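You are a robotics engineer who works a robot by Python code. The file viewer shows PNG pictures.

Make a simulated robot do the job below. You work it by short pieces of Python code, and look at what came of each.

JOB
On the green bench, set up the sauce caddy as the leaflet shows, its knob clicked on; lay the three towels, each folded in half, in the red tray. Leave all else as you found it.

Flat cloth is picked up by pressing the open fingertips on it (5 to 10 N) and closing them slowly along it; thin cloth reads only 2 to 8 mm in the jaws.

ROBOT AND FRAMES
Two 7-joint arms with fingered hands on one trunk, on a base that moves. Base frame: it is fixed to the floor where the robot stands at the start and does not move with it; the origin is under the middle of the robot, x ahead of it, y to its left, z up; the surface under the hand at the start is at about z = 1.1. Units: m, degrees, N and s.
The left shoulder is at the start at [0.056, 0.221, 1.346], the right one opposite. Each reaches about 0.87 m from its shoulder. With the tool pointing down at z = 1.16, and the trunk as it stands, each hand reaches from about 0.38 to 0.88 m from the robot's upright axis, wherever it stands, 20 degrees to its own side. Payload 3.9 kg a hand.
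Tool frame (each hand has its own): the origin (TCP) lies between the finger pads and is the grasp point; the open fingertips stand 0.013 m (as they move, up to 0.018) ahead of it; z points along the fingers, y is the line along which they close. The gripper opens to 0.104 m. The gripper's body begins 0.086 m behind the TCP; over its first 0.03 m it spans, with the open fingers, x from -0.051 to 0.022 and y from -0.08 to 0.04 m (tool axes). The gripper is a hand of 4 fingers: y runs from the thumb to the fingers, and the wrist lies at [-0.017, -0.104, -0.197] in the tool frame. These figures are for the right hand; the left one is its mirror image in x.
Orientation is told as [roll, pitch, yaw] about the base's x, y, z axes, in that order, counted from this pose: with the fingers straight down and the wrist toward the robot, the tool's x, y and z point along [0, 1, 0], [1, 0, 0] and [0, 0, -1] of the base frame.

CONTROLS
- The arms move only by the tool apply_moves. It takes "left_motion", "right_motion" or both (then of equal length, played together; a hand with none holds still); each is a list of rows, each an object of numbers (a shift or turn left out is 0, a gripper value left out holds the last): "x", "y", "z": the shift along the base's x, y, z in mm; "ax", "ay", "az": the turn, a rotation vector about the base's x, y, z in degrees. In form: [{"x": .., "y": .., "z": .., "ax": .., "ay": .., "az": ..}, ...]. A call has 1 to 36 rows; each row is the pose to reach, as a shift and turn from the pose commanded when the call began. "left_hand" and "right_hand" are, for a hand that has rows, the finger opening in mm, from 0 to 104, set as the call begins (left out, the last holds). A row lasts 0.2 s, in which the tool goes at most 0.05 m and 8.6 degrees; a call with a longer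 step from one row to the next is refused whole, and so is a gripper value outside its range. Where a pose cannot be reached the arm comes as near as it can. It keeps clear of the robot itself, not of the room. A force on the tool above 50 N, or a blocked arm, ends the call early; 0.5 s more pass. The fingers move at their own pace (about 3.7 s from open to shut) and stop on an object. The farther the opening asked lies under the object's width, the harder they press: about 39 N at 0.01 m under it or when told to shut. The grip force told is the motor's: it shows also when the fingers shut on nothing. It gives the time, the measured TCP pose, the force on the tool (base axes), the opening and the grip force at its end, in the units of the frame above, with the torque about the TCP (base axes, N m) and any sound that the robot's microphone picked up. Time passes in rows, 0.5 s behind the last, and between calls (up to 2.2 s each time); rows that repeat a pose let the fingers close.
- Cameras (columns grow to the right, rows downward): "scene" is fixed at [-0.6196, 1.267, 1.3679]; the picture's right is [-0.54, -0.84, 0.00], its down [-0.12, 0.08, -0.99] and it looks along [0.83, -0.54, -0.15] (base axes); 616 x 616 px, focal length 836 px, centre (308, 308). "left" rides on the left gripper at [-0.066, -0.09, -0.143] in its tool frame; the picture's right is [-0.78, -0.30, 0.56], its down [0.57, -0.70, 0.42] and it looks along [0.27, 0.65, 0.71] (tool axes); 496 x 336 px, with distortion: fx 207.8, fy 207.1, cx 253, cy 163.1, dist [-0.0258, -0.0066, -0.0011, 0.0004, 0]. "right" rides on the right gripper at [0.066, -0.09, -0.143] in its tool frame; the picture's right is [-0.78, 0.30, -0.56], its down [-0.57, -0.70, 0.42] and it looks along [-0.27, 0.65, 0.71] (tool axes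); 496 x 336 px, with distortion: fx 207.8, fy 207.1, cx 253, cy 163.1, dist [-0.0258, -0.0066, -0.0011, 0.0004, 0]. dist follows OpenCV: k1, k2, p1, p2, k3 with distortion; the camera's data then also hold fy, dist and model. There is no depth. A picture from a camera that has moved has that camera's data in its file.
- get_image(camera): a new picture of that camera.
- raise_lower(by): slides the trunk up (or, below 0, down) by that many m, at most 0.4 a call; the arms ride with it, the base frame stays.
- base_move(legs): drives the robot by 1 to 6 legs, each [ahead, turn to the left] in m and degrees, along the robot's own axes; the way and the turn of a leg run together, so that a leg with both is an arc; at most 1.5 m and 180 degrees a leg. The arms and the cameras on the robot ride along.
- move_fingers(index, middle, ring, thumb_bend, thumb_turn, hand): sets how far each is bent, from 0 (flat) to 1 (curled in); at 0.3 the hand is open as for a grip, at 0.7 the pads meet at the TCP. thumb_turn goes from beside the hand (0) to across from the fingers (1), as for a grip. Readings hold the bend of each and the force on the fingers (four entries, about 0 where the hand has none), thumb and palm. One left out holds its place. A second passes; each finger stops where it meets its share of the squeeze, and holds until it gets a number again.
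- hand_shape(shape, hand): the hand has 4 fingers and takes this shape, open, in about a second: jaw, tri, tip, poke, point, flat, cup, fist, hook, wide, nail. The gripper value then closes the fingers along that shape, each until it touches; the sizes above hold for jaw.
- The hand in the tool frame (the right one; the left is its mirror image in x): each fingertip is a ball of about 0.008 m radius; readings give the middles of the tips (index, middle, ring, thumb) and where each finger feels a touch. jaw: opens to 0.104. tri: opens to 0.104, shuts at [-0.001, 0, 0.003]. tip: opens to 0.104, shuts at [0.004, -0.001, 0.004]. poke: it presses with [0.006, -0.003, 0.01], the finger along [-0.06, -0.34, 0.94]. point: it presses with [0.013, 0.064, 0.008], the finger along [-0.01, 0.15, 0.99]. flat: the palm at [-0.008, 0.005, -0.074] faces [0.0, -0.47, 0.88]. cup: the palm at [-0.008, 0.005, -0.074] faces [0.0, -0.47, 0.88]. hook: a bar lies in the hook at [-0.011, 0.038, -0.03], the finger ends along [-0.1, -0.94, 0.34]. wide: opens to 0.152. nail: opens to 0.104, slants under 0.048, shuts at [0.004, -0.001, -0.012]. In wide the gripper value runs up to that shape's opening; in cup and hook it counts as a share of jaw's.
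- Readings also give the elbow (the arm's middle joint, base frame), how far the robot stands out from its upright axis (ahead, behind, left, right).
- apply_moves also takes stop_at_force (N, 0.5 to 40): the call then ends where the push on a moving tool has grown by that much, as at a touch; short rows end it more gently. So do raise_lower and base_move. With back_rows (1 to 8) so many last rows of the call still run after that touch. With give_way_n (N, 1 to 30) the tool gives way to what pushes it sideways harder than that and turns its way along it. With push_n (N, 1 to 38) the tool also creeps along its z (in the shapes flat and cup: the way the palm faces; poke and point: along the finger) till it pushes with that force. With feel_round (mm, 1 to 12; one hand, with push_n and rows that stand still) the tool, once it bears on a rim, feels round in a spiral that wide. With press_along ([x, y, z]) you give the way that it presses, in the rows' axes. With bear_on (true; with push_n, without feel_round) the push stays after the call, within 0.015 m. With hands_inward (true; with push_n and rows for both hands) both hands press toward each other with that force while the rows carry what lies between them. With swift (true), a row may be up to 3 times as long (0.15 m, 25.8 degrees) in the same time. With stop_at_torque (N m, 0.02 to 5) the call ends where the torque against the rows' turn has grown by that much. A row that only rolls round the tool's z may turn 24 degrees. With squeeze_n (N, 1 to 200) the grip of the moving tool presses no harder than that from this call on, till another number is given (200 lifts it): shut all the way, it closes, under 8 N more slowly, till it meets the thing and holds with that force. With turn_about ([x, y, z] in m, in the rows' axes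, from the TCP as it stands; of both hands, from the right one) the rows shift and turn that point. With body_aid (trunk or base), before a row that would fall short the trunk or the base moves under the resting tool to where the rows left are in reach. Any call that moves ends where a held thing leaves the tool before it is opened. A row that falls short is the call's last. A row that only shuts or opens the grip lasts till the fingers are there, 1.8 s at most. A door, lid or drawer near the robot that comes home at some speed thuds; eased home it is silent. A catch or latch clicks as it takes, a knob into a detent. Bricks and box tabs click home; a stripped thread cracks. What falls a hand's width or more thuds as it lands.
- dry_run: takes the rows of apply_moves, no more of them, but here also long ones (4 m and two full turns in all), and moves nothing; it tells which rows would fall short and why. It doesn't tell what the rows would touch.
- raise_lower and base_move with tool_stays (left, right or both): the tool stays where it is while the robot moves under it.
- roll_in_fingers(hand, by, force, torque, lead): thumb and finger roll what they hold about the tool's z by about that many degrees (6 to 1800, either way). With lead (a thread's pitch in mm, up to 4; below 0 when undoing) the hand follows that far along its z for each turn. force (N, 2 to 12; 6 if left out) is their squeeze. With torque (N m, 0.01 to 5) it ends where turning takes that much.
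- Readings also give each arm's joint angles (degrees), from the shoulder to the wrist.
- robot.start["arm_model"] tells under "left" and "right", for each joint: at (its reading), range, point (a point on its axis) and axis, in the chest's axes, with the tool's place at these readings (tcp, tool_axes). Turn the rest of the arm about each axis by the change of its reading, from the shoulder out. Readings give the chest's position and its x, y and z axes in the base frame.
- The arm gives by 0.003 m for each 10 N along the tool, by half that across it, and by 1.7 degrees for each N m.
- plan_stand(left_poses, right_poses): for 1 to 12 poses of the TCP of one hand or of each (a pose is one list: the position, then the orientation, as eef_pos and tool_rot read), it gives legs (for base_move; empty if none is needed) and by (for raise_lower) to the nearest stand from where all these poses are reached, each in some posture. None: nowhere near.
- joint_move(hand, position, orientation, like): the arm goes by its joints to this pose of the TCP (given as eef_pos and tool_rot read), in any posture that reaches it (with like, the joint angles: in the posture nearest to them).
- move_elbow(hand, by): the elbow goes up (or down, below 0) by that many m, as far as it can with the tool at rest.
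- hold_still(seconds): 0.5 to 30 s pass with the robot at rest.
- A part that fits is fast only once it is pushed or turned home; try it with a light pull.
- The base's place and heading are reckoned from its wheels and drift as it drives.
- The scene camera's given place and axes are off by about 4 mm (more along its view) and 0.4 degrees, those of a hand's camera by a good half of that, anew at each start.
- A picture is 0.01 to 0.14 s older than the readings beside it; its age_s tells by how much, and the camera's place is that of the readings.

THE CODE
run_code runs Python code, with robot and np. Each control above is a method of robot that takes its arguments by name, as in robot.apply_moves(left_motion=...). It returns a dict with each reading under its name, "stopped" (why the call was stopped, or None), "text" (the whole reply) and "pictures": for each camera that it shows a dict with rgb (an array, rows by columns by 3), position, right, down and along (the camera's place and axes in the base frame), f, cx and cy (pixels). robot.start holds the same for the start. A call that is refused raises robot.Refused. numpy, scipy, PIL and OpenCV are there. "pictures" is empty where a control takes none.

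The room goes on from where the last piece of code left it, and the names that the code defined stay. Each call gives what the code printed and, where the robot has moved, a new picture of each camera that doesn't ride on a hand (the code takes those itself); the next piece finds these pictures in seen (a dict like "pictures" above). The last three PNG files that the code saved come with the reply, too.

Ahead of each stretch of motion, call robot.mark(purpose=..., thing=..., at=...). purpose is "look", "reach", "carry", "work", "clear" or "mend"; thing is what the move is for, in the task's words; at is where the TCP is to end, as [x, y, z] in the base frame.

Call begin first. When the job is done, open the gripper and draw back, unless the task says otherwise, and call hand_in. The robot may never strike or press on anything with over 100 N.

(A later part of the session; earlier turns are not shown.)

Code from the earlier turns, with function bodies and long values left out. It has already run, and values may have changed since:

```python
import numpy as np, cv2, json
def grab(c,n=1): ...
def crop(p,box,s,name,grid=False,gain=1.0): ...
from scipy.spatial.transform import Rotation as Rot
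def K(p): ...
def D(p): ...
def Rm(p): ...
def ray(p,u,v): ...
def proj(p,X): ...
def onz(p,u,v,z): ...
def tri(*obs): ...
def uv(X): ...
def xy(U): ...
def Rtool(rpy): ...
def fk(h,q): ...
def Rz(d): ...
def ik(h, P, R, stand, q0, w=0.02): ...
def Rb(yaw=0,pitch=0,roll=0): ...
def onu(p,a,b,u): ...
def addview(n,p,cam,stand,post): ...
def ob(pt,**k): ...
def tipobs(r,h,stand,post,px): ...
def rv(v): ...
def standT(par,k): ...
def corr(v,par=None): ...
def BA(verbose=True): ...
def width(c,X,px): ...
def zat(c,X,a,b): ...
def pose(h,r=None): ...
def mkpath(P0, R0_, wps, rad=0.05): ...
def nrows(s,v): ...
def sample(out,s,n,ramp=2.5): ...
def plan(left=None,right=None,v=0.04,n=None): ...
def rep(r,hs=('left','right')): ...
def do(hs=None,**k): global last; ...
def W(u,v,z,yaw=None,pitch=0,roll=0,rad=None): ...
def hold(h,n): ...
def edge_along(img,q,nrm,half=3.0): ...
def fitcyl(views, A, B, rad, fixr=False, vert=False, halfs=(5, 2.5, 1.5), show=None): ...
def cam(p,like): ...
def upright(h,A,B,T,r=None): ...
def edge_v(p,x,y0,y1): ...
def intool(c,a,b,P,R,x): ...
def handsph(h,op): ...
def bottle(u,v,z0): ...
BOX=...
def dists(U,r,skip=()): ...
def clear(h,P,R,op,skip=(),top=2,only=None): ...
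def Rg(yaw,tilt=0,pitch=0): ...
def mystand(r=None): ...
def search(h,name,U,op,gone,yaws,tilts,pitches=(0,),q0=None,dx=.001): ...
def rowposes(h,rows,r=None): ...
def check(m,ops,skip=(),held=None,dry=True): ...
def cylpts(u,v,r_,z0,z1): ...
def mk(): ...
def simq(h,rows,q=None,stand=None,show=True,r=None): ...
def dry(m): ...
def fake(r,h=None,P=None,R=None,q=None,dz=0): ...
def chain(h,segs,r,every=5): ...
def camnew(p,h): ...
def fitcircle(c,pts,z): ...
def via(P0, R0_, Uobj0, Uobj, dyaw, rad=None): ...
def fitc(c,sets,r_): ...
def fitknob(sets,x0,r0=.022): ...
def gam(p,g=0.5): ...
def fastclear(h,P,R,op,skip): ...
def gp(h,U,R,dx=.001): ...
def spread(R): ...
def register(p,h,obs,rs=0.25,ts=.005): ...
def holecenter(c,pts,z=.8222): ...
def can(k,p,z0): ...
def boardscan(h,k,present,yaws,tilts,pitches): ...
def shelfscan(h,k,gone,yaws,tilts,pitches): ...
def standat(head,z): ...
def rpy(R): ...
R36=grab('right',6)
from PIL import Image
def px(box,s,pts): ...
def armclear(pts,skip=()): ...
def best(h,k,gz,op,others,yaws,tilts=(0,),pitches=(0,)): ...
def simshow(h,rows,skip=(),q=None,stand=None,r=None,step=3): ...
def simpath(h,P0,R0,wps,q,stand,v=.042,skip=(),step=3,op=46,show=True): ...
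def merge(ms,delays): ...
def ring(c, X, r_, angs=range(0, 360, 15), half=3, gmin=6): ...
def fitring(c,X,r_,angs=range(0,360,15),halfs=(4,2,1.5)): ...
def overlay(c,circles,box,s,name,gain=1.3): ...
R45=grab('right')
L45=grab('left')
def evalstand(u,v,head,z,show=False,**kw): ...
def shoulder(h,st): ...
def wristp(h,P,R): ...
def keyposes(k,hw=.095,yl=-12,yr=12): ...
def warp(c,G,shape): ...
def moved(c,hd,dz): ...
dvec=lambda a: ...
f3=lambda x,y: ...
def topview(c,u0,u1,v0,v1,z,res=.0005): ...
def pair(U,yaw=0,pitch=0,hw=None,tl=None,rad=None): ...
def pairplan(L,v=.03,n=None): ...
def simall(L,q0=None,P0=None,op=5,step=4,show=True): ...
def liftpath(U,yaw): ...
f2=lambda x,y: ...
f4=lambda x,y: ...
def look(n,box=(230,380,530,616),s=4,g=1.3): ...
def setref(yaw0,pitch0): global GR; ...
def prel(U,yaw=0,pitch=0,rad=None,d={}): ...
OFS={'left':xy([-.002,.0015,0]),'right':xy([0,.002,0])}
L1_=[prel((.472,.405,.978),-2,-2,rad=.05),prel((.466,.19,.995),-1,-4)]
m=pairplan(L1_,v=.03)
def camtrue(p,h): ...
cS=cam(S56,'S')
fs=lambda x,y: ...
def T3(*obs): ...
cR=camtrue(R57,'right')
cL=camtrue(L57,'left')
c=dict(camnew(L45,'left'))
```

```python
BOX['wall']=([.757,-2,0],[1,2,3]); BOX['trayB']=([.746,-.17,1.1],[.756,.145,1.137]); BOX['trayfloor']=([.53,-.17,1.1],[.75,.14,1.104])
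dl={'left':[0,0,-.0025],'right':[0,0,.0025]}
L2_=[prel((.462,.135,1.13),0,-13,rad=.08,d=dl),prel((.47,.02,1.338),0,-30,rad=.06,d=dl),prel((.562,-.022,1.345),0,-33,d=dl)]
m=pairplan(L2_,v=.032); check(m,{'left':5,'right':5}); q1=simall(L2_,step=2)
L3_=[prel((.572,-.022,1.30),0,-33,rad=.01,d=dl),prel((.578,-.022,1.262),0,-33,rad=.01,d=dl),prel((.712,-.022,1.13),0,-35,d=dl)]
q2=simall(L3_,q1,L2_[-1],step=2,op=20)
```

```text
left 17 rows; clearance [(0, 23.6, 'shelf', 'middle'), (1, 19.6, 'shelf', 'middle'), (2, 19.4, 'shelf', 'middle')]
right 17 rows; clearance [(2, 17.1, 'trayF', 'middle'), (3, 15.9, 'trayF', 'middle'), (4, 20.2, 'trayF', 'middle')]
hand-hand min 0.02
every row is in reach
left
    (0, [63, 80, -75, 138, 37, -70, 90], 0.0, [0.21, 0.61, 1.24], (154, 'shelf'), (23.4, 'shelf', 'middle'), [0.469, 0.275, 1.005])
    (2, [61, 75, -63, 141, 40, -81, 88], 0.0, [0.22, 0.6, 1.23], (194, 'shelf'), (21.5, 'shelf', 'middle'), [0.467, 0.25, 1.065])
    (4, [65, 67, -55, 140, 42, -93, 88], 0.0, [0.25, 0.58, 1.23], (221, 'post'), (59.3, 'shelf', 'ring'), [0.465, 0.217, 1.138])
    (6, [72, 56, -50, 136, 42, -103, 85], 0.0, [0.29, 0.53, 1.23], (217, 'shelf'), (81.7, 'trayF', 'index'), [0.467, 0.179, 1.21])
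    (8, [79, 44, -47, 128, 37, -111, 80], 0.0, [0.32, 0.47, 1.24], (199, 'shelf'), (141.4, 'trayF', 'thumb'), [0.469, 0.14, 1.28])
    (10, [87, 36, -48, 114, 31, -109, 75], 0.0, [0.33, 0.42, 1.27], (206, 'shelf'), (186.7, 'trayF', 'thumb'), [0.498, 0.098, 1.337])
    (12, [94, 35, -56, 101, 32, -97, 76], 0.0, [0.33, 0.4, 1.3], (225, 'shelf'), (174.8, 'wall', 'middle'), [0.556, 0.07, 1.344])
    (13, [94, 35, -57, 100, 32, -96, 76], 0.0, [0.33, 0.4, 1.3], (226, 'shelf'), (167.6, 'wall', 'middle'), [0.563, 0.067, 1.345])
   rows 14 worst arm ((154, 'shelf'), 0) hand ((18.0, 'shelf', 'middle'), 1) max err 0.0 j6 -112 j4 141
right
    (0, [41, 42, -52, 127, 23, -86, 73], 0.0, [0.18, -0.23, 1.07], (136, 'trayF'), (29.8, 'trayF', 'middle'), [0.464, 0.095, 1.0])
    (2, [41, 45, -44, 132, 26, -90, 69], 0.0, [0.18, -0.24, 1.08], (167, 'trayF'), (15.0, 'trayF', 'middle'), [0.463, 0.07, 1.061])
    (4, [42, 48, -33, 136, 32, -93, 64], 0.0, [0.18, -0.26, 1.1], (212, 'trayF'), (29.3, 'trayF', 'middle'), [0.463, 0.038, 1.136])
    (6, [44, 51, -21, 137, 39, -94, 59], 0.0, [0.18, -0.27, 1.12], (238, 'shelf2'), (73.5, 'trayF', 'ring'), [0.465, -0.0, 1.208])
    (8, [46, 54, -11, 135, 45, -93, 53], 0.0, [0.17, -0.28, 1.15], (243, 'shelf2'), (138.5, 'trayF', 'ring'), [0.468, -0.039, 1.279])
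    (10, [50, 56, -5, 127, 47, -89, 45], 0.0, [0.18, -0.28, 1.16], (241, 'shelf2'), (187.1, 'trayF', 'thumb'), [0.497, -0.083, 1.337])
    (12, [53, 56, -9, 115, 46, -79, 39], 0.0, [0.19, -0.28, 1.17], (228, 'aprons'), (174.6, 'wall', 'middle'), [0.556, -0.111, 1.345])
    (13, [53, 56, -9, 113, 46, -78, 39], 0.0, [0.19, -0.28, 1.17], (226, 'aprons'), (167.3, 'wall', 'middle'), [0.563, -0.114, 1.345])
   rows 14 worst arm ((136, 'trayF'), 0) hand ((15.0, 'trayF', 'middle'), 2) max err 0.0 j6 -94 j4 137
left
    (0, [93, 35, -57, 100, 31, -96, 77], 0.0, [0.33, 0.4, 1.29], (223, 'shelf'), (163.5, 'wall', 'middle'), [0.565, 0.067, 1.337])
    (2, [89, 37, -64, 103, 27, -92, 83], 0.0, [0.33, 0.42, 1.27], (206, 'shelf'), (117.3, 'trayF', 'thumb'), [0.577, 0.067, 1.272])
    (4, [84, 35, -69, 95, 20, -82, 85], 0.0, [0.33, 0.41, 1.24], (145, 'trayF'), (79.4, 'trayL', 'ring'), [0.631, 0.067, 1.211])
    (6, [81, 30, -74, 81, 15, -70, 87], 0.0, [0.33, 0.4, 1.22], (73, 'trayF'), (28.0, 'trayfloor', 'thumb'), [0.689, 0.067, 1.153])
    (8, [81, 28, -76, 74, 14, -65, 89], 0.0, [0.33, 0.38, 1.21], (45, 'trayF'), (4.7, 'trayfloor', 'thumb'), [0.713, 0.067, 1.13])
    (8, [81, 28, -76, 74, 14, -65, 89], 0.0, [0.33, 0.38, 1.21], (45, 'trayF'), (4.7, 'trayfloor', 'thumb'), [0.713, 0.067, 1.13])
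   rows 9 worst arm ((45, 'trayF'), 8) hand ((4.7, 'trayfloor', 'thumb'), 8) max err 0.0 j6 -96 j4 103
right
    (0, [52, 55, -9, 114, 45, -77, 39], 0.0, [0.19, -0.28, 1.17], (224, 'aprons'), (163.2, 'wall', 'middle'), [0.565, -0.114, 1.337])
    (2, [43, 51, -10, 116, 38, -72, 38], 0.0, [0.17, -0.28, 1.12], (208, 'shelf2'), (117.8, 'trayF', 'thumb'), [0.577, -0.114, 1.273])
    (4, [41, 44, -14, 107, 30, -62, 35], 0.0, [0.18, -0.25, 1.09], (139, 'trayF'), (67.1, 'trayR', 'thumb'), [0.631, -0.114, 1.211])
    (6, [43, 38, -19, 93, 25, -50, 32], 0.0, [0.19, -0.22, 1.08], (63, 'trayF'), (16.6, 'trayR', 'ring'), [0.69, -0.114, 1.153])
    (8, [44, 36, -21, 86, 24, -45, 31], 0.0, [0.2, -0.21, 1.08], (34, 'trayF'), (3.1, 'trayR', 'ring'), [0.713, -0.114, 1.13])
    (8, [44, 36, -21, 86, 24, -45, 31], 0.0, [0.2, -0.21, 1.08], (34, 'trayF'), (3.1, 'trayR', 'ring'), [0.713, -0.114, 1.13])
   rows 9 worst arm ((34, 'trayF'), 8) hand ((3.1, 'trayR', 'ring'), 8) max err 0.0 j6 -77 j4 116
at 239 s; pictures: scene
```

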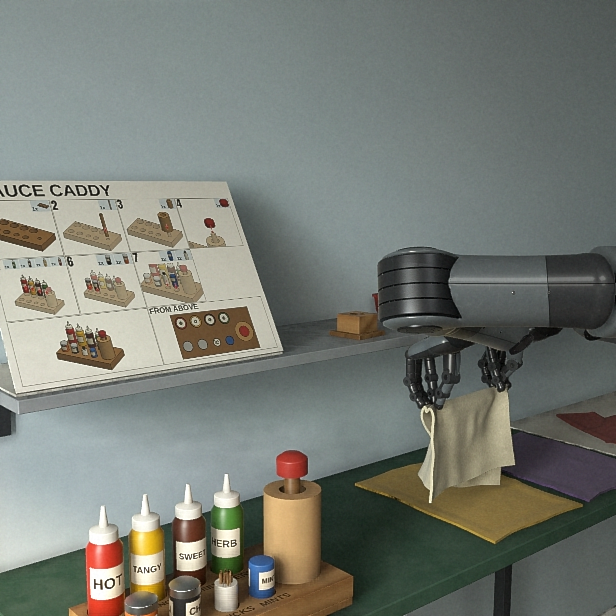

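```python
L2_=[prel((.455,.135,1.04),0,-6,rad=.05,d=dl),prel((.455,.10,1.18),0,-14,rad=.08,d=dl),prel((.472,.02,1.342),0,-30,rad=.06,d=dl),prel((.562,-.018,1.345),0,-33,d=dl)]
m=pairplan(L2_,v=.032); check(m,{'left':5,'right':28}); q1=simall(L2_,step=2)
```

```text
left 17 rows; clearance [(0, 24.5, 'shelf', 'middle'), (1, 24.9, 'shelf', 'middle')]
right 17 rows; clearance [(2, 23.6, 'trayF', 'middle'), (3, 17.4, 'trayF', 'middle'), (4, 19.0, 'trayF', 'middle')]
hand-hand min 0.02
every row is in reach
left
    (0, [62, 79, -75, 138, 37, -71, 90], 0.0, [0.21, 0.61, 1.24], (153, 'shelf'), (24.7, 'shelf', 'middle'), [0.468, 0.272, 1.003])
    (2, [67, 71, -71, 139, 40, -82, 94], 0.0, [0.24, 0.59, 1.24], (186, 'trayF'), (27.6, 'shelf', 'middle'), [0.459, 0.226, 1.048])
    (4, [72, 67, -62, 140, 46, -91, 92], 0.0, [0.26, 0.57, 1.25], (223, 'trayF'), (56.2, 'trayF', 'index'), [0.457, 0.202, 1.126])
    (6, [77, 59, -54, 136, 48, -101, 89], 0.0, [0.29, 0.53, 1.26], (231, 'shelf'), (79.0, 'trayF', 'index'), [0.46, 0.175, 1.203])
    (8, [82, 47, -49, 128, 42, -109, 83], 0.0, [0.32, 0.48, 1.26], (212, 'shelf'), (140.3, 'trayF', 'middle'), [0.467, 0.14, 1.277])
    (10, [89, 38, -49, 115, 34, -108, 77], 0.0, [0.33, 0.42, 1.28], (214, 'shelf'), (188.5, 'trayF', 'thumb'), [0.496, 0.101, 1.338])
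    (12, [95, 37, -57, 102, 33, -97, 77], 0.0, [0.33, 0.41, 1.3], (230, 'shelf'), (175.0, 'wall', 'middle'), [0.555, 0.074, 1.344])
    (13, [95, 37, -58, 101, 33, -95, 77], 0.0, [0.33, 0.41, 1.3], (231, 'shelf'), (167.6, 'wall', 'middle'), [0.563, 0.071, 1.345])
   rows 14 worst arm ((153, 'shelf'), 0) hand ((24.7, 'shelf', 'middle'), 0) max err 0.0 j6 -111 j4 140
right
    (0, [41, 43, -52, 127, 24, -86, 73], 0.0, [0.18, -0.24, 1.07], (136, 'trayF'), (31.5, 'trayF', 'middle'), [0.463, 0.091, 0.998])
    (2, [38, 50, -42, 134, 29, -86, 68], 0.0, [0.16, -0.27, 1.09], (163, 'trayF'), (23.5, 'trayF', 'middle'), [0.456, 0.047, 1.046])
    (4, [40, 51, -30, 137, 36, -92, 64], 0.0, [0.16, -0.27, 1.1], (210, 'trayF'), (32.3, 'trayF', 'middle'), [0.455, 0.022, 1.124])
    (6, [44, 53, -20, 138, 43, -94, 60], 0.0, [0.17, -0.28, 1.13], (241, 'shelf2'), (72.9, 'trayF', 'ring'), [0.459, -0.005, 1.202])
    (8, [47, 56, -11, 135, 47, -93, 54], 0.0, [0.17, -0.29, 1.15], (246, 'shelf2'), (136.9, 'trayF', 'ring'), [0.466, -0.04, 1.277])
    (10, [51, 57, -6, 127, 48, -88, 46], 0.0, [0.18, -0.29, 1.17], (245, 'shelf2'), (188.9, 'trayF', 'thumb'), [0.496, -0.08, 1.339])
    (12, [54, 58, -11, 115, 47, -78, 41], 0.0, [0.18, -0.29, 1.18], (232, 'aprons'), (174.8, 'wall', 'middle'), [0.555, -0.107, 1.345])
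    (13, [54, 58, -11, 114, 47, -76, 41], 0.0, [0.18, -0.29, 1.18], (230, 'aprons'), (167.3, 'wall', 'middle'), [0.563, -0.11, 1.345])
   rows 14 worst arm ((136, 'trayF'), 0) hand ((23.1, 'trayF', 'middle'), 3) max err 0.0 j6 -94 j4 138
at 239 s; pictures: scene
```

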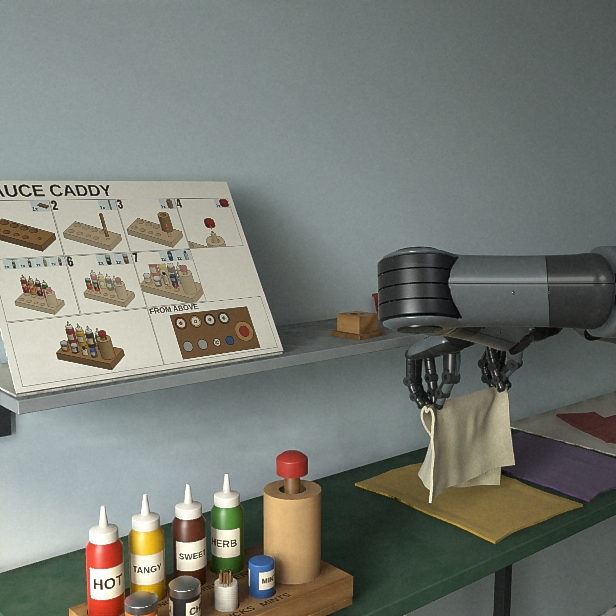

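```python
robot.mark(purpose='carry',thing='white towel',at=L2_[-1]['right'][0].tolist())
do(**m)
look(58,box=(360,150,580,340),s=5)
```

```text
t 242.6 stopped: None
left joints allow a turn about the tool's z of: [150.0, -50.0]
right joints allow a turn about the tool's z of: [40.0, -200.0]
left uv [0.5628 0.07   1.3449] rot [-1.1, -33.0, 7.5] F [-0.1, -0.4, -0.5] T [-0.01, -0.02, -0.03] gap 0.0 grip 38.9 ff [0.1, 0.0, 0.0, 0.0, 0.1, 0.0]
   q [104.7, 42.8, -69.5, 102.3, 42.3, -89.6, 85.1] elbow [0.31 0.42 1.35] tips [[-0.0071, 0.0027, 0.0041], [0.0114, 0.0039, 0.0039], [0.0288, 0.0004, -0.0007], [0.0004, -0.0114, 0.0026]]
right uv [ 0.563  -0.1102  1.3449] rot [7.3, -33.6, 7.3] F [0.1, 0.4, -0.2] T [-0.02, 0.02, 0.01] gap 0.0063 grip 39.3 ff [0.0, 0.0, 0.1, 0.1, 0.1, 0.1]
   q [54.1, 60.8, -12.8, 114.1, 48.6, -74.4, 42.2] elbow [ 0.18 -0.29  1.19] tips [[0.0059, -0.0101, -0.0015], [-0.0109, 0.022, 0.0033], [-0.0304, 0.0022, -0.0025], [-0.0038, 0.0117, -0.0069]]
chest [-0.0839, 0.1548, 1.2224]
at 243 s; pictures: scene, a.png, b.png, c.png
```

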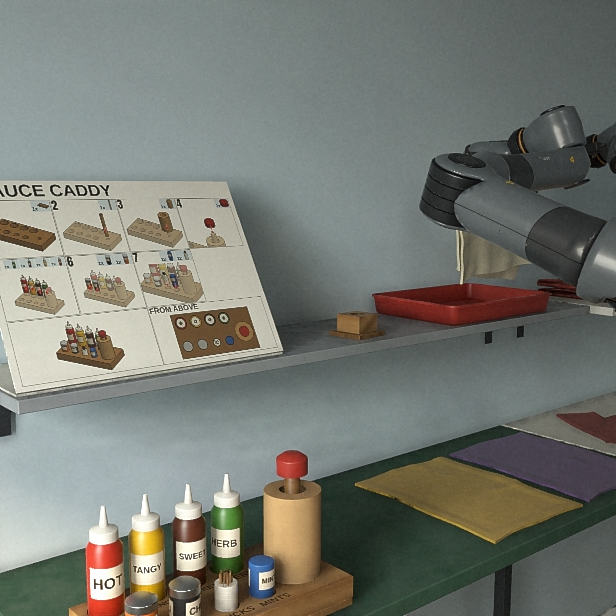

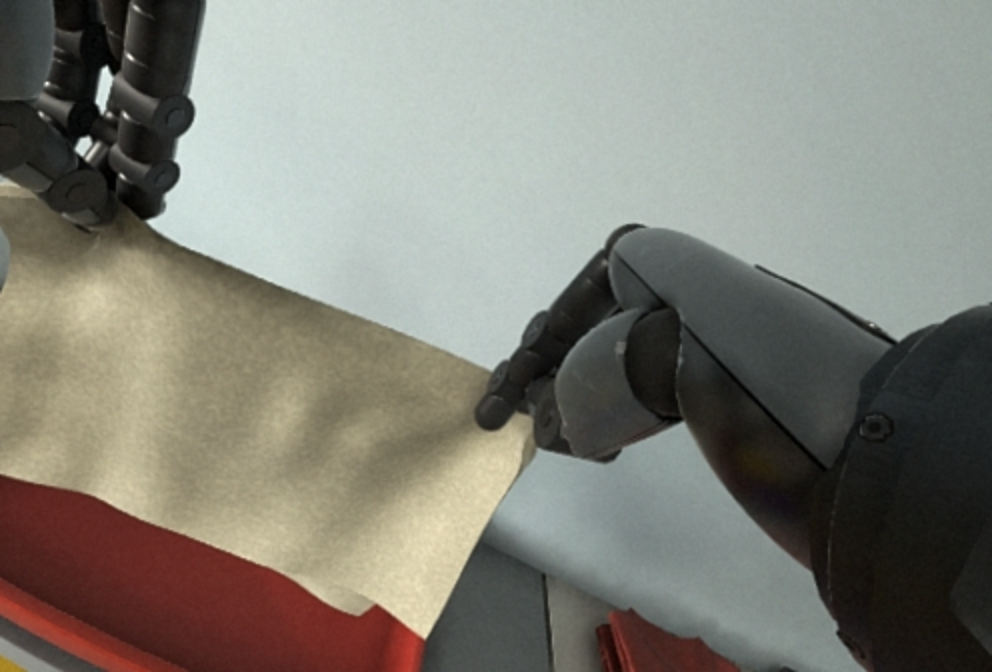

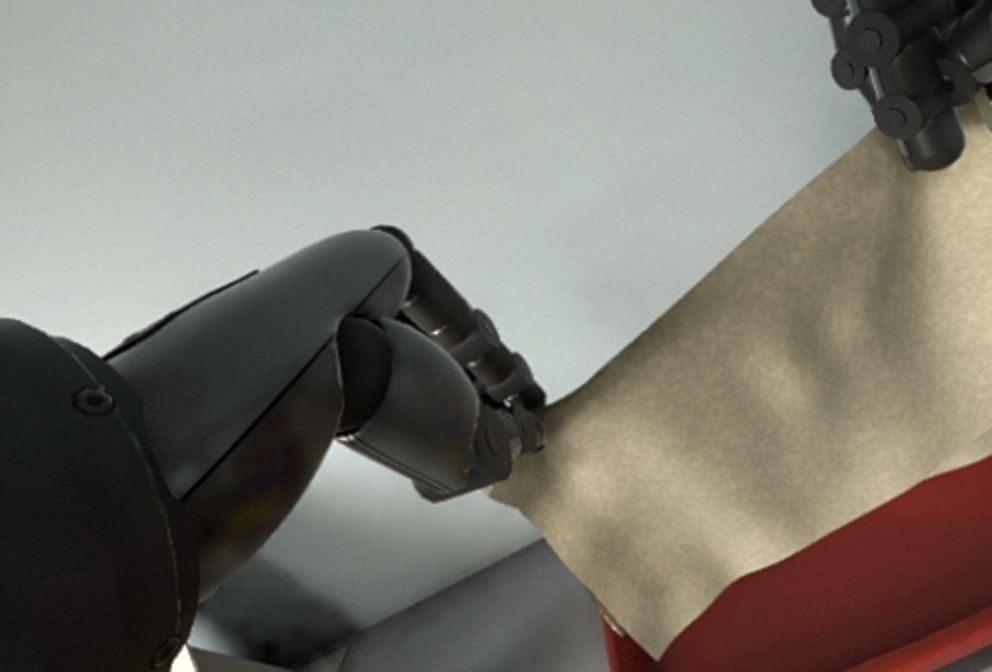

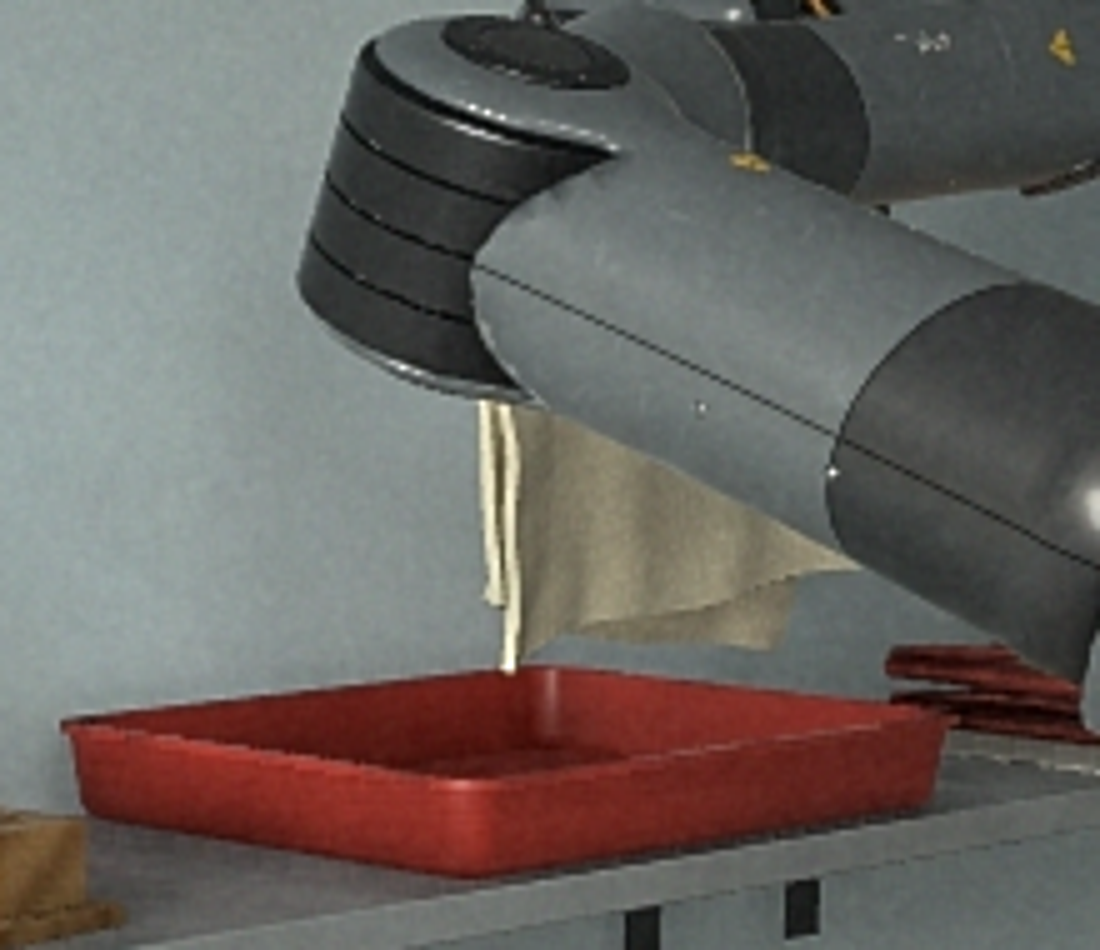

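```python
cR=camtrue(R58,'right'); cL=camtrue(L58,'left'); cS=cam(S58,'S')
fs=lambda x,y:(360+x/5-.5,150+y/5-.5)
print('NL',T3((cS,fs(508,672)),(cL,f2(657,659))))
print('FL',T3((cS,fs(492,602)),(cL,f2(620,637))))
print('FR',T3((cS,fs(778,648)),(cR,f2(360,617))))
print('NR',T3((cS,fs(868,568)),(cR,f2(426,640))))
for nm,c,ps in (('R near rim outer',cR,[(0,600),(60,636),(120,668)]),('R right rim',cR,[(424,645),(422,670)]),('L near rim',cL,[(992,622),(885,668)]),('L left rim',cL,[(600,610),(613,668)])):
    print(nm,[uv(onz(c,*f2(*p),1.137)).round(3).tolist() for p in ps])
print('shelf edge R',[uv(onz(cR,*f2(*p),1.10)).round(3).tolist() for p in [(0,622),(85,670)]])
print('wall R',[uv(onz(cR,*f2(*p),1.10)).round(3).tolist() for p in [(485,543),(540,571)]],'wall L',[uv(onz(cL,*f2(*p),1.10)).round(3).tolist() for p in [(540,539),(400,610)]])
print('scene tray corners',[uv(onz(cS,*fs(*p),1.137)).round(3).tolist() for p in [(62,724),(460,783),(950,713),(545,666)]])
```

```text
NL (array([0.5569, 0.104 , 1.1739]), [0.0, 0.1])
FL (array([0.5588, 0.1115, 1.2003]), [0.4, 0.8])
FR (array([ 0.5845, -0.1142,  1.1621]), [2.4, 4.6])
NR (array([ 0.5641, -0.1467,  1.1953]), [2.5, 5.4])
R near rim outer [[0.526, 0.049, 1.137], [0.524, 0.015, 1.137], [0.523, -0.017, 1.137]]
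R right rim [[0.597, -0.171, 1.137], [0.581, -0.173, 1.137]]
L near rim [[0.532, -0.045, 1.137], [0.534, 0.006, 1.137]]
L left rim [[0.626, 0.153, 1.137], [0.584, 0.15, 1.137]]
shelf edge R [[0.533, 0.054, 1.1], [0.532, 0.003, 1.1]]
wall R [[0.75, -0.235, 1.1], [0.748, -0.307, 1.1]] wall L [[0.762, 0.232, 1.1], [0.766, 0.455, 1.1]]
scene tray corners [[0.755, 0.143, 1.137], [0.544, 0.146, 1.137], [0.541, -0.168, 1.137], [0.754, -0.168, 1.137]]
at 243 s; pictures: none, as the robot has not moved
```

```python
V=-.015
L3_=[prel((.551,V,1.294),0,-33,rad=.008,d=dl),prel((.579,V,1.273),0,-33,rad=.008,d=dl),prel((.579,V,1.248),0,-33,rad=.008,d=dl),prel((.66,V,1.162),0,-34,rad=.03,d=dl),prel((.709,V,1.129),0,-34,d=dl)]
m=pairplan(L3_,v=.013); check(m,{'left':5,'right':28})
robot.mark(purpose='carry',thing='white towel',at=L3_[-1]['right'][0].tolist())
do(**m)
look(59,box=(360,190,580,340),s=5)
```

```text
left 24 rows; clearance [(19, 23.9, 'trayL', 'ring'), (20, 21.1, 'trayL', 'ring'), (21, 14.1, 'trayfloor', 'thumb'), (22, 9.6, 'trayfloor', 'thumb'), (23, 8.2, 'trayfloor', 'thumb')]
right 24 rows; clearance [(19, 19.6, 'trayR', 'ring'), (20, 14.8, 'trayR', 'ring'), (21, 8.2, 'trayfloor', 'thumb'), (22, 3.7, 'trayfloor', 'thumb'), (23, 2.3, 'trayfloor', 'thumb')]
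hand-hand min 0.021
every row is in reach
t 249.4 stopped: None
left joints allow a turn about the tool's z of: [60.0, -50.0]
right joints allow a turn about the tool's z of: [30.0, -90.0]
left uv [0.7094 0.0743 1.1299] rot [-1.1, -33.9, 7.4] F [-0.5, -1.5, 3.5] T [0.04, 0.1, 0.07] gap 0.0 grip 38.8 ff [0.0, 0.0, 0.0, 0.0, 0.0, 0.0]
   q [88.8, 32.1, -87.0, 77.6, 21.4, -63.2, 96.1] elbow [0.33 0.39 1.25] tips [[-0.0071, 0.0027, 0.0041], [0.0114, 0.0039, 0.0039], [0.0288, 0.0004, -0.0007], [0.0004, -0.0114, 0.0026]]
right uv [ 0.7099 -0.1063  1.1301] rot [7.4, -34.6, 6.7] F [-0.1, 0.2, -0.3] T [0.01, -0.05, 0.03] gap 0.0063 grip 38.5 ff [0.0, 0.0, 0.1, 0.0, 0.1, 0.1]
   q [46.5, 42.7, -28.8, 87.4, 25.3, -43.7, 40.3] elbow [ 0.2  -0.23  1.1 ] tips [[0.0059, -0.0101, -0.0015], [-0.0109, 0.022, 0.0033], [-0.0304, 0.0022, -0.0025], [-0.0038, 0.0117, -0.0069]]
chest [-0.0846, 0.1554, 1.2205]
at 249 s; pictures: scene, a.png, b.png, c.png
```

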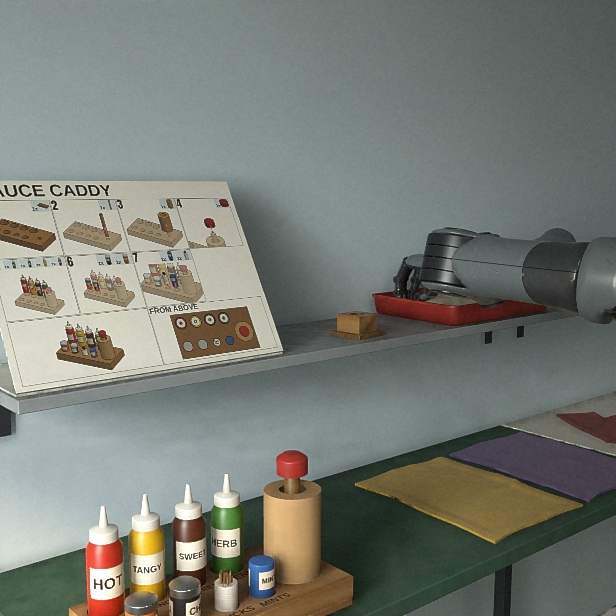

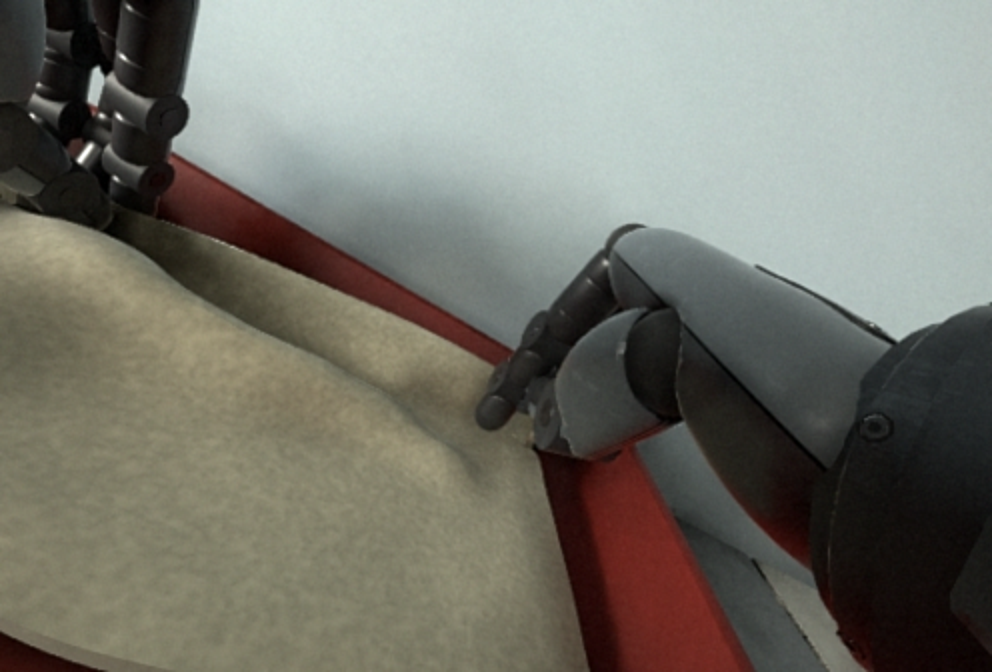

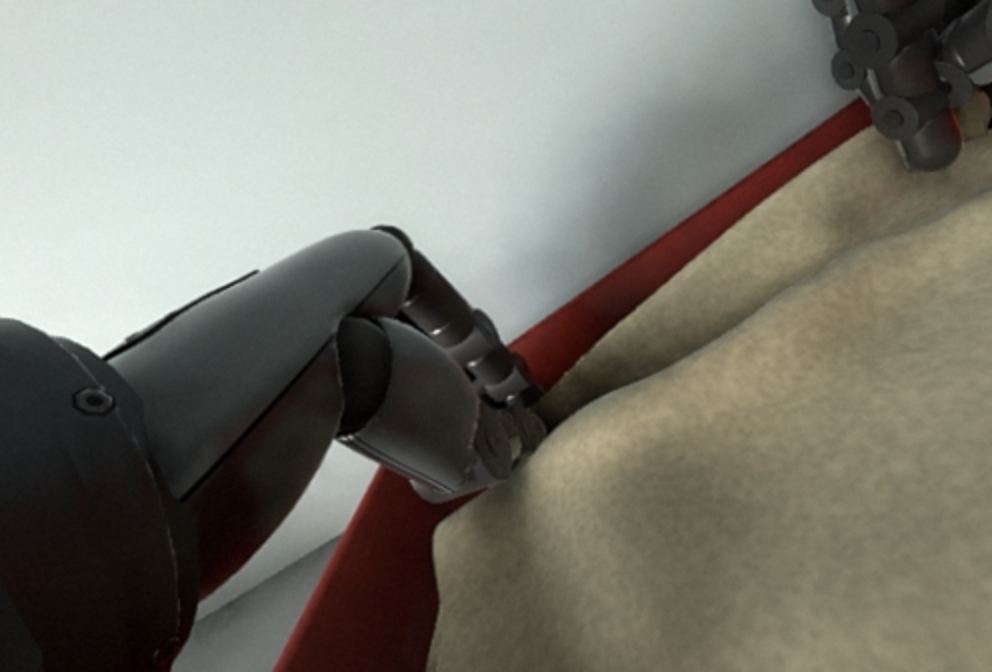

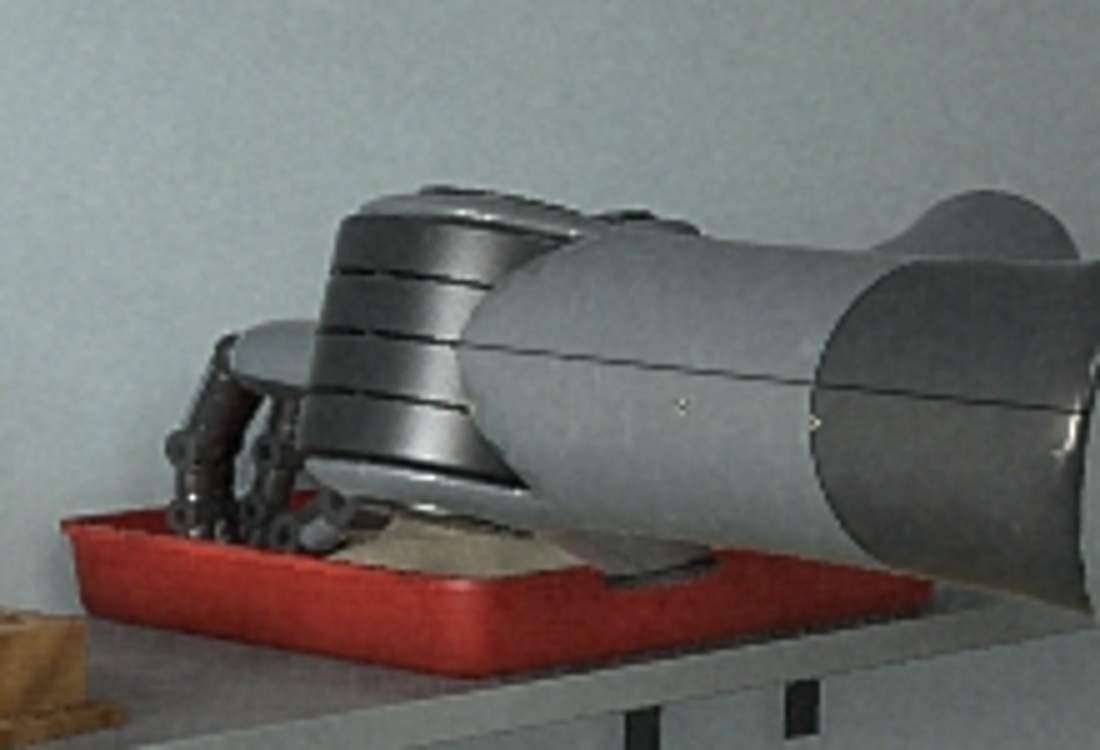

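```python
a=pairplan([prel((.708,V,1.146),0,-34,d=dl)],n=5)
Lb=[prel((.708,V,1.146),0,-34,d=dl),prel((.695,V,1.185),0,-31,rad=.02,d=dl),prel((.56,V,1.22),0,-15,d=dl)]
def cat(a,wps,v=.035):
    # rows of a, then on along wps
    out={}; segs={}
    for h in ('left','right'):
        if h+'_motion' not in a: continue
        P0,R0=pose(h); P1,R1=rowposes(h,a[h+'_motion'])[-1]; segs[h]=(P0,R0,P1,R1)+mkpath(P1,R1,[w[h] for w in wps])
    n=max(nrows(s[5],v) for s in segs.values())
    for h,(P0,R0,P1,R1,o,s) in segs.items():
        rows=list(a[h+'_motion'])
        for r_ in sample(o,s,n):
            P=P1+np.array([r_[k] for k in 'xyz'])/1000; R=rv(np.radians([r_[k] for k in('ax','ay','az')]))@R1
            rows.append(dict(zip(['x','y','z','ax','ay','az'],[round(float(x),2) for x in np.r_[(P-P0)*1000,np.degrees(Rot.from_matrix(R@R0.T).as_rotvec())]])))
        out[h+'_motion']=rows
    return out
m=cat(a,Lb[1:],v=.03); check(m,{'left':26,'right':26})
robot.mark(purpose='clear',thing='white towel',at=Lb[-1]['right'][0].tolist())
do(**m,left_hand=26,right_hand=26)
look(60,box=(360,190,580,340),s=5)
```

```text
left 13 rows; clearance [(0, 4.7, 'trayfloor', 'thumb'), (1, 8.4, 'trayfloor', 'thumb'), (2, 12.9, 'trayB', 'ring'), (3, 15.2, 'trayB', 'ring'), (4, 16.1, 'trayB', 'ring'), (5, 19.2, 'wall', 'middle'), (6, 24.7, 'wall', 'middle')]
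right 13 rows; clearance [(0, 4.8, 'trayfloor', 'thumb'), (1, 7.6, 'trayB', 'ring'), (2, 10.5, 'trayB', 'ring'), (3, 13.0, 'trayB', 'ring'), (4, 13.9, 'trayB', 'ring'), (5, 19.0, 'wall', 'middle'), (6, 24.6, 'wall', 'middle')]
hand-hand min 0.02
every row is in reach
t 252.3 stopped: None
left joints allow a turn about the tool's z of: [140.0, -50.0]
right joints allow a turn about the tool's z of: [40.0, -130.0]
left uv [0.5621 0.0729 1.2182] rot [-1.4, -14.6, 7.1] F [-0.2, -0.5, 0.0] T [0.05, -0.02, 0.04] gap 0.0269 grip 0.0 ff [0.1, 0.0, 0.0, 0.0, 0.0, 0.0]
   q [97.5, 42.2, -72.1, 102.7, 53.2, -86.7, 86.7] elbow [0.32 0.43 1.32] tips [[-0.0098, 0.0214, 0.0033], [0.0112, 0.0215, 0.004], [0.0309, 0.0216, 0.0004], [0.0001, -0.022, 0.0027]]
right uv [ 0.5601 -0.1081  1.2193] rot [7.0, -15.7, 7.2] F [0.3, 0.4, -0.1] T [-0.05, 0.02, -0.01] gap 0.026 grip 0.0 ff [0.0, 0.0, 0.0, 0.0, 0.0, 0.0]
   q [48.3, 59.6, -17.9, 113.5, 53.6, -80.1, 42.7] elbow [ 0.17 -0.29  1.16] tips [[0.0095, 0.0209, 0.0038], [-0.0105, 0.0191, 0.0039], [-0.0308, 0.0204, 0.001], [0.0002, -0.022, 0.0027]]
chest [-0.0838, 0.1552, 1.2217]
at 252 s; pictures: scene, a.png, b.png, c.png
```

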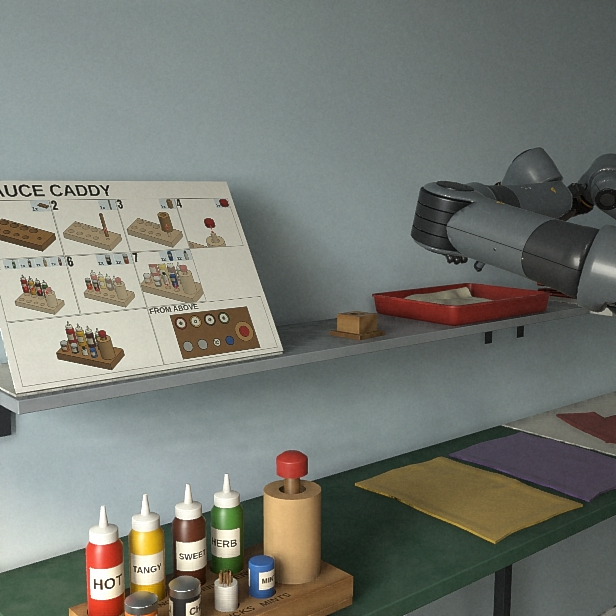

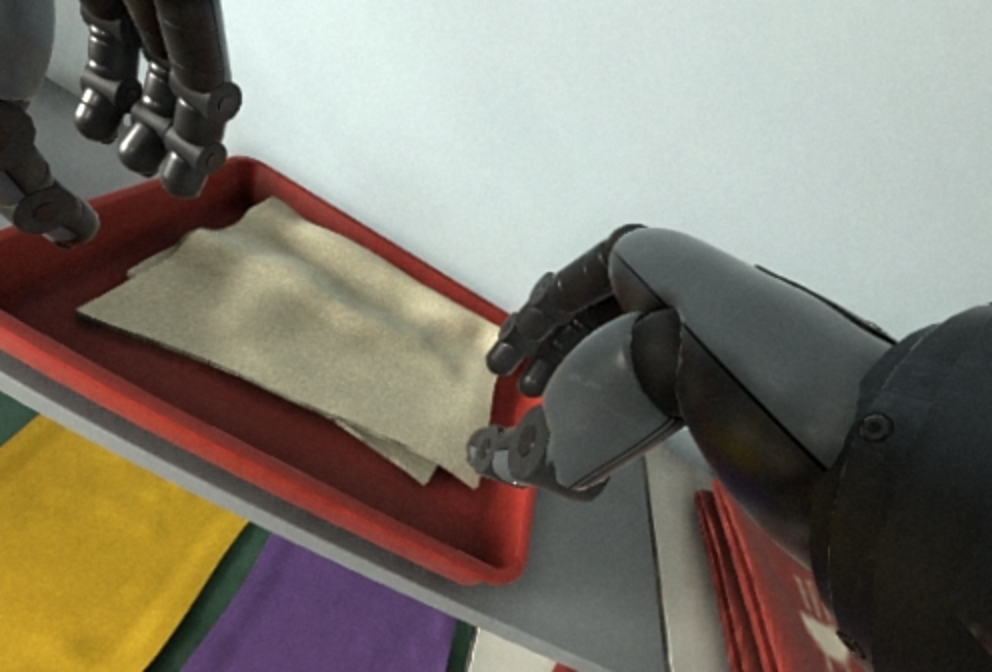

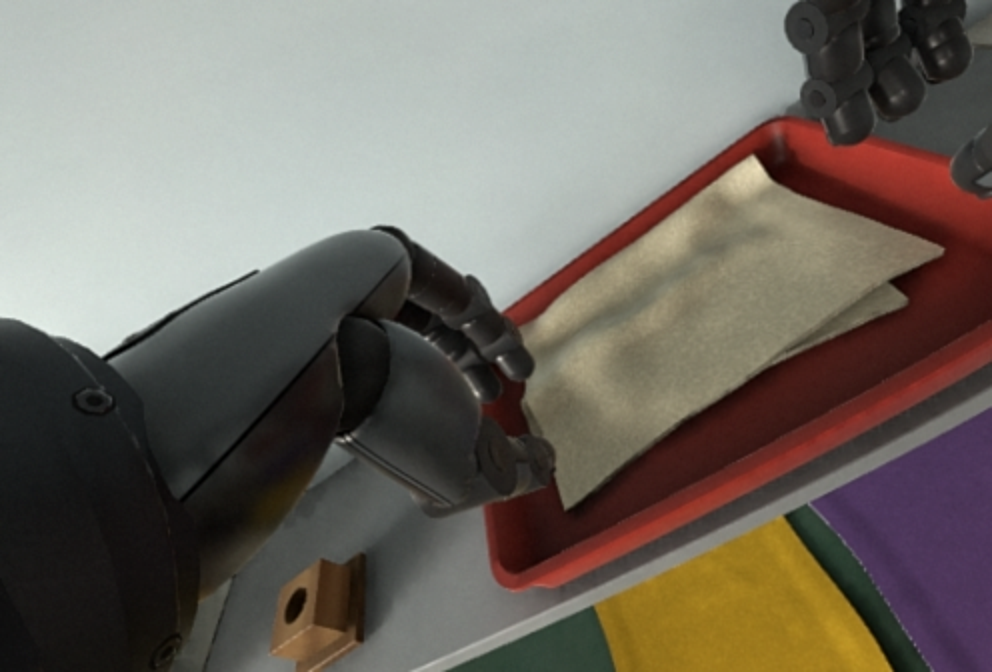

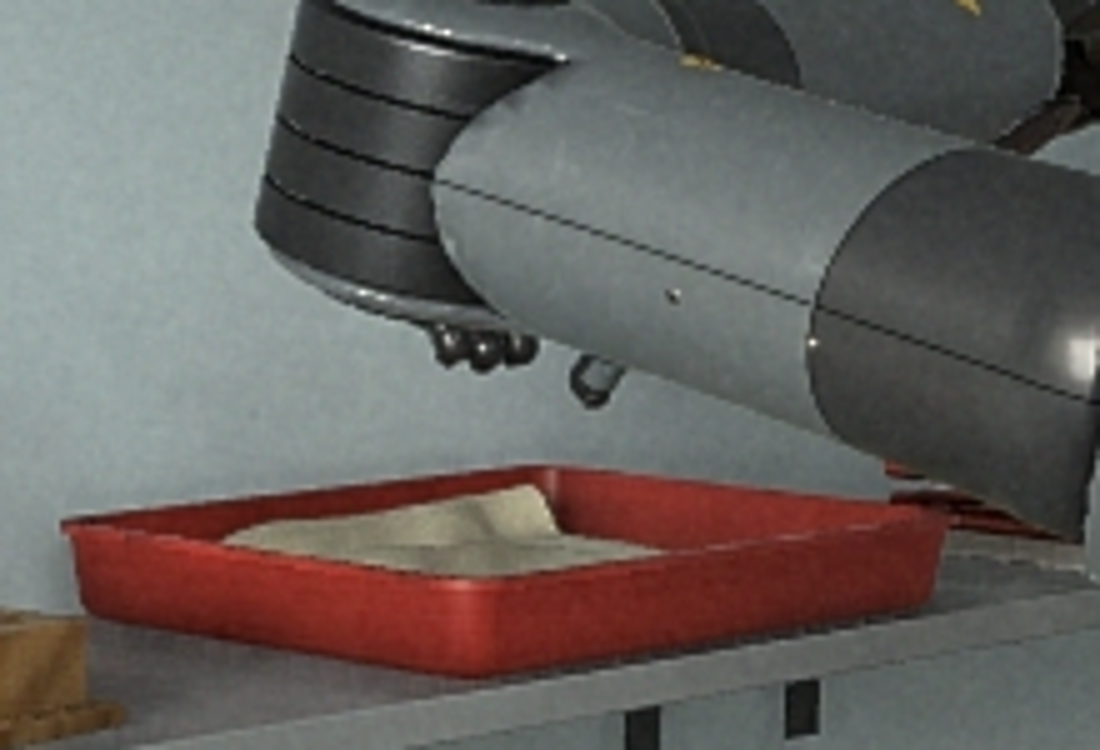

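```python
cR=camtrue(R60,'right'); cL=camtrue(L60,'left'); cS=cam(S60,'S')
fs=lambda x,y:(360+x/5-.5,190+y/5-.5)
print('top L',T3((cR,f2(77,311)),(cL,f2(565,511))))
print('top R',T3((cR,f2(473,488)),(cL,f2(945,250))))
print('bot R',T3((cR,f2(424,485)),(cL,f2(908,302))))
print('bot L',uv(onz(cR,*f2(127,273),1.108)))
print('fold R',T3((cS,fs(535,486)),(cL,f2(754,155))))
print('fold L',uv(onz(cR,*f2(273,196),1.125)))
Image.fromarray(np.hstack([topview(c,.51,.78,-.19,.16,1.113,.0005) for c in (cL,cR)])).save('a.png')
crop(R60,(20,80,270,260),5,'b.png',gain=1.5); crop(L60,(240,60,490,270),5,'c.png',gain=1.7)
```

```text
top L (array([0.5796, 0.1156, 1.0993]), [2.0, 1.7])
top R (array([ 0.5913, -0.1389,  1.112 ]), [1.7, 2.2])
bot R (array([ 0.5818, -0.1088,  1.1044]), [1.8, 2.2])
bot L [0.6106 0.1157 1.108 ]
fold R (array([ 0.7361, -0.1363,  1.1336]), [1.0, 1.5])
fold L [0.74   0.1078 1.125 ]
at 252 s; pictures: a.png, b.png, c.png
```

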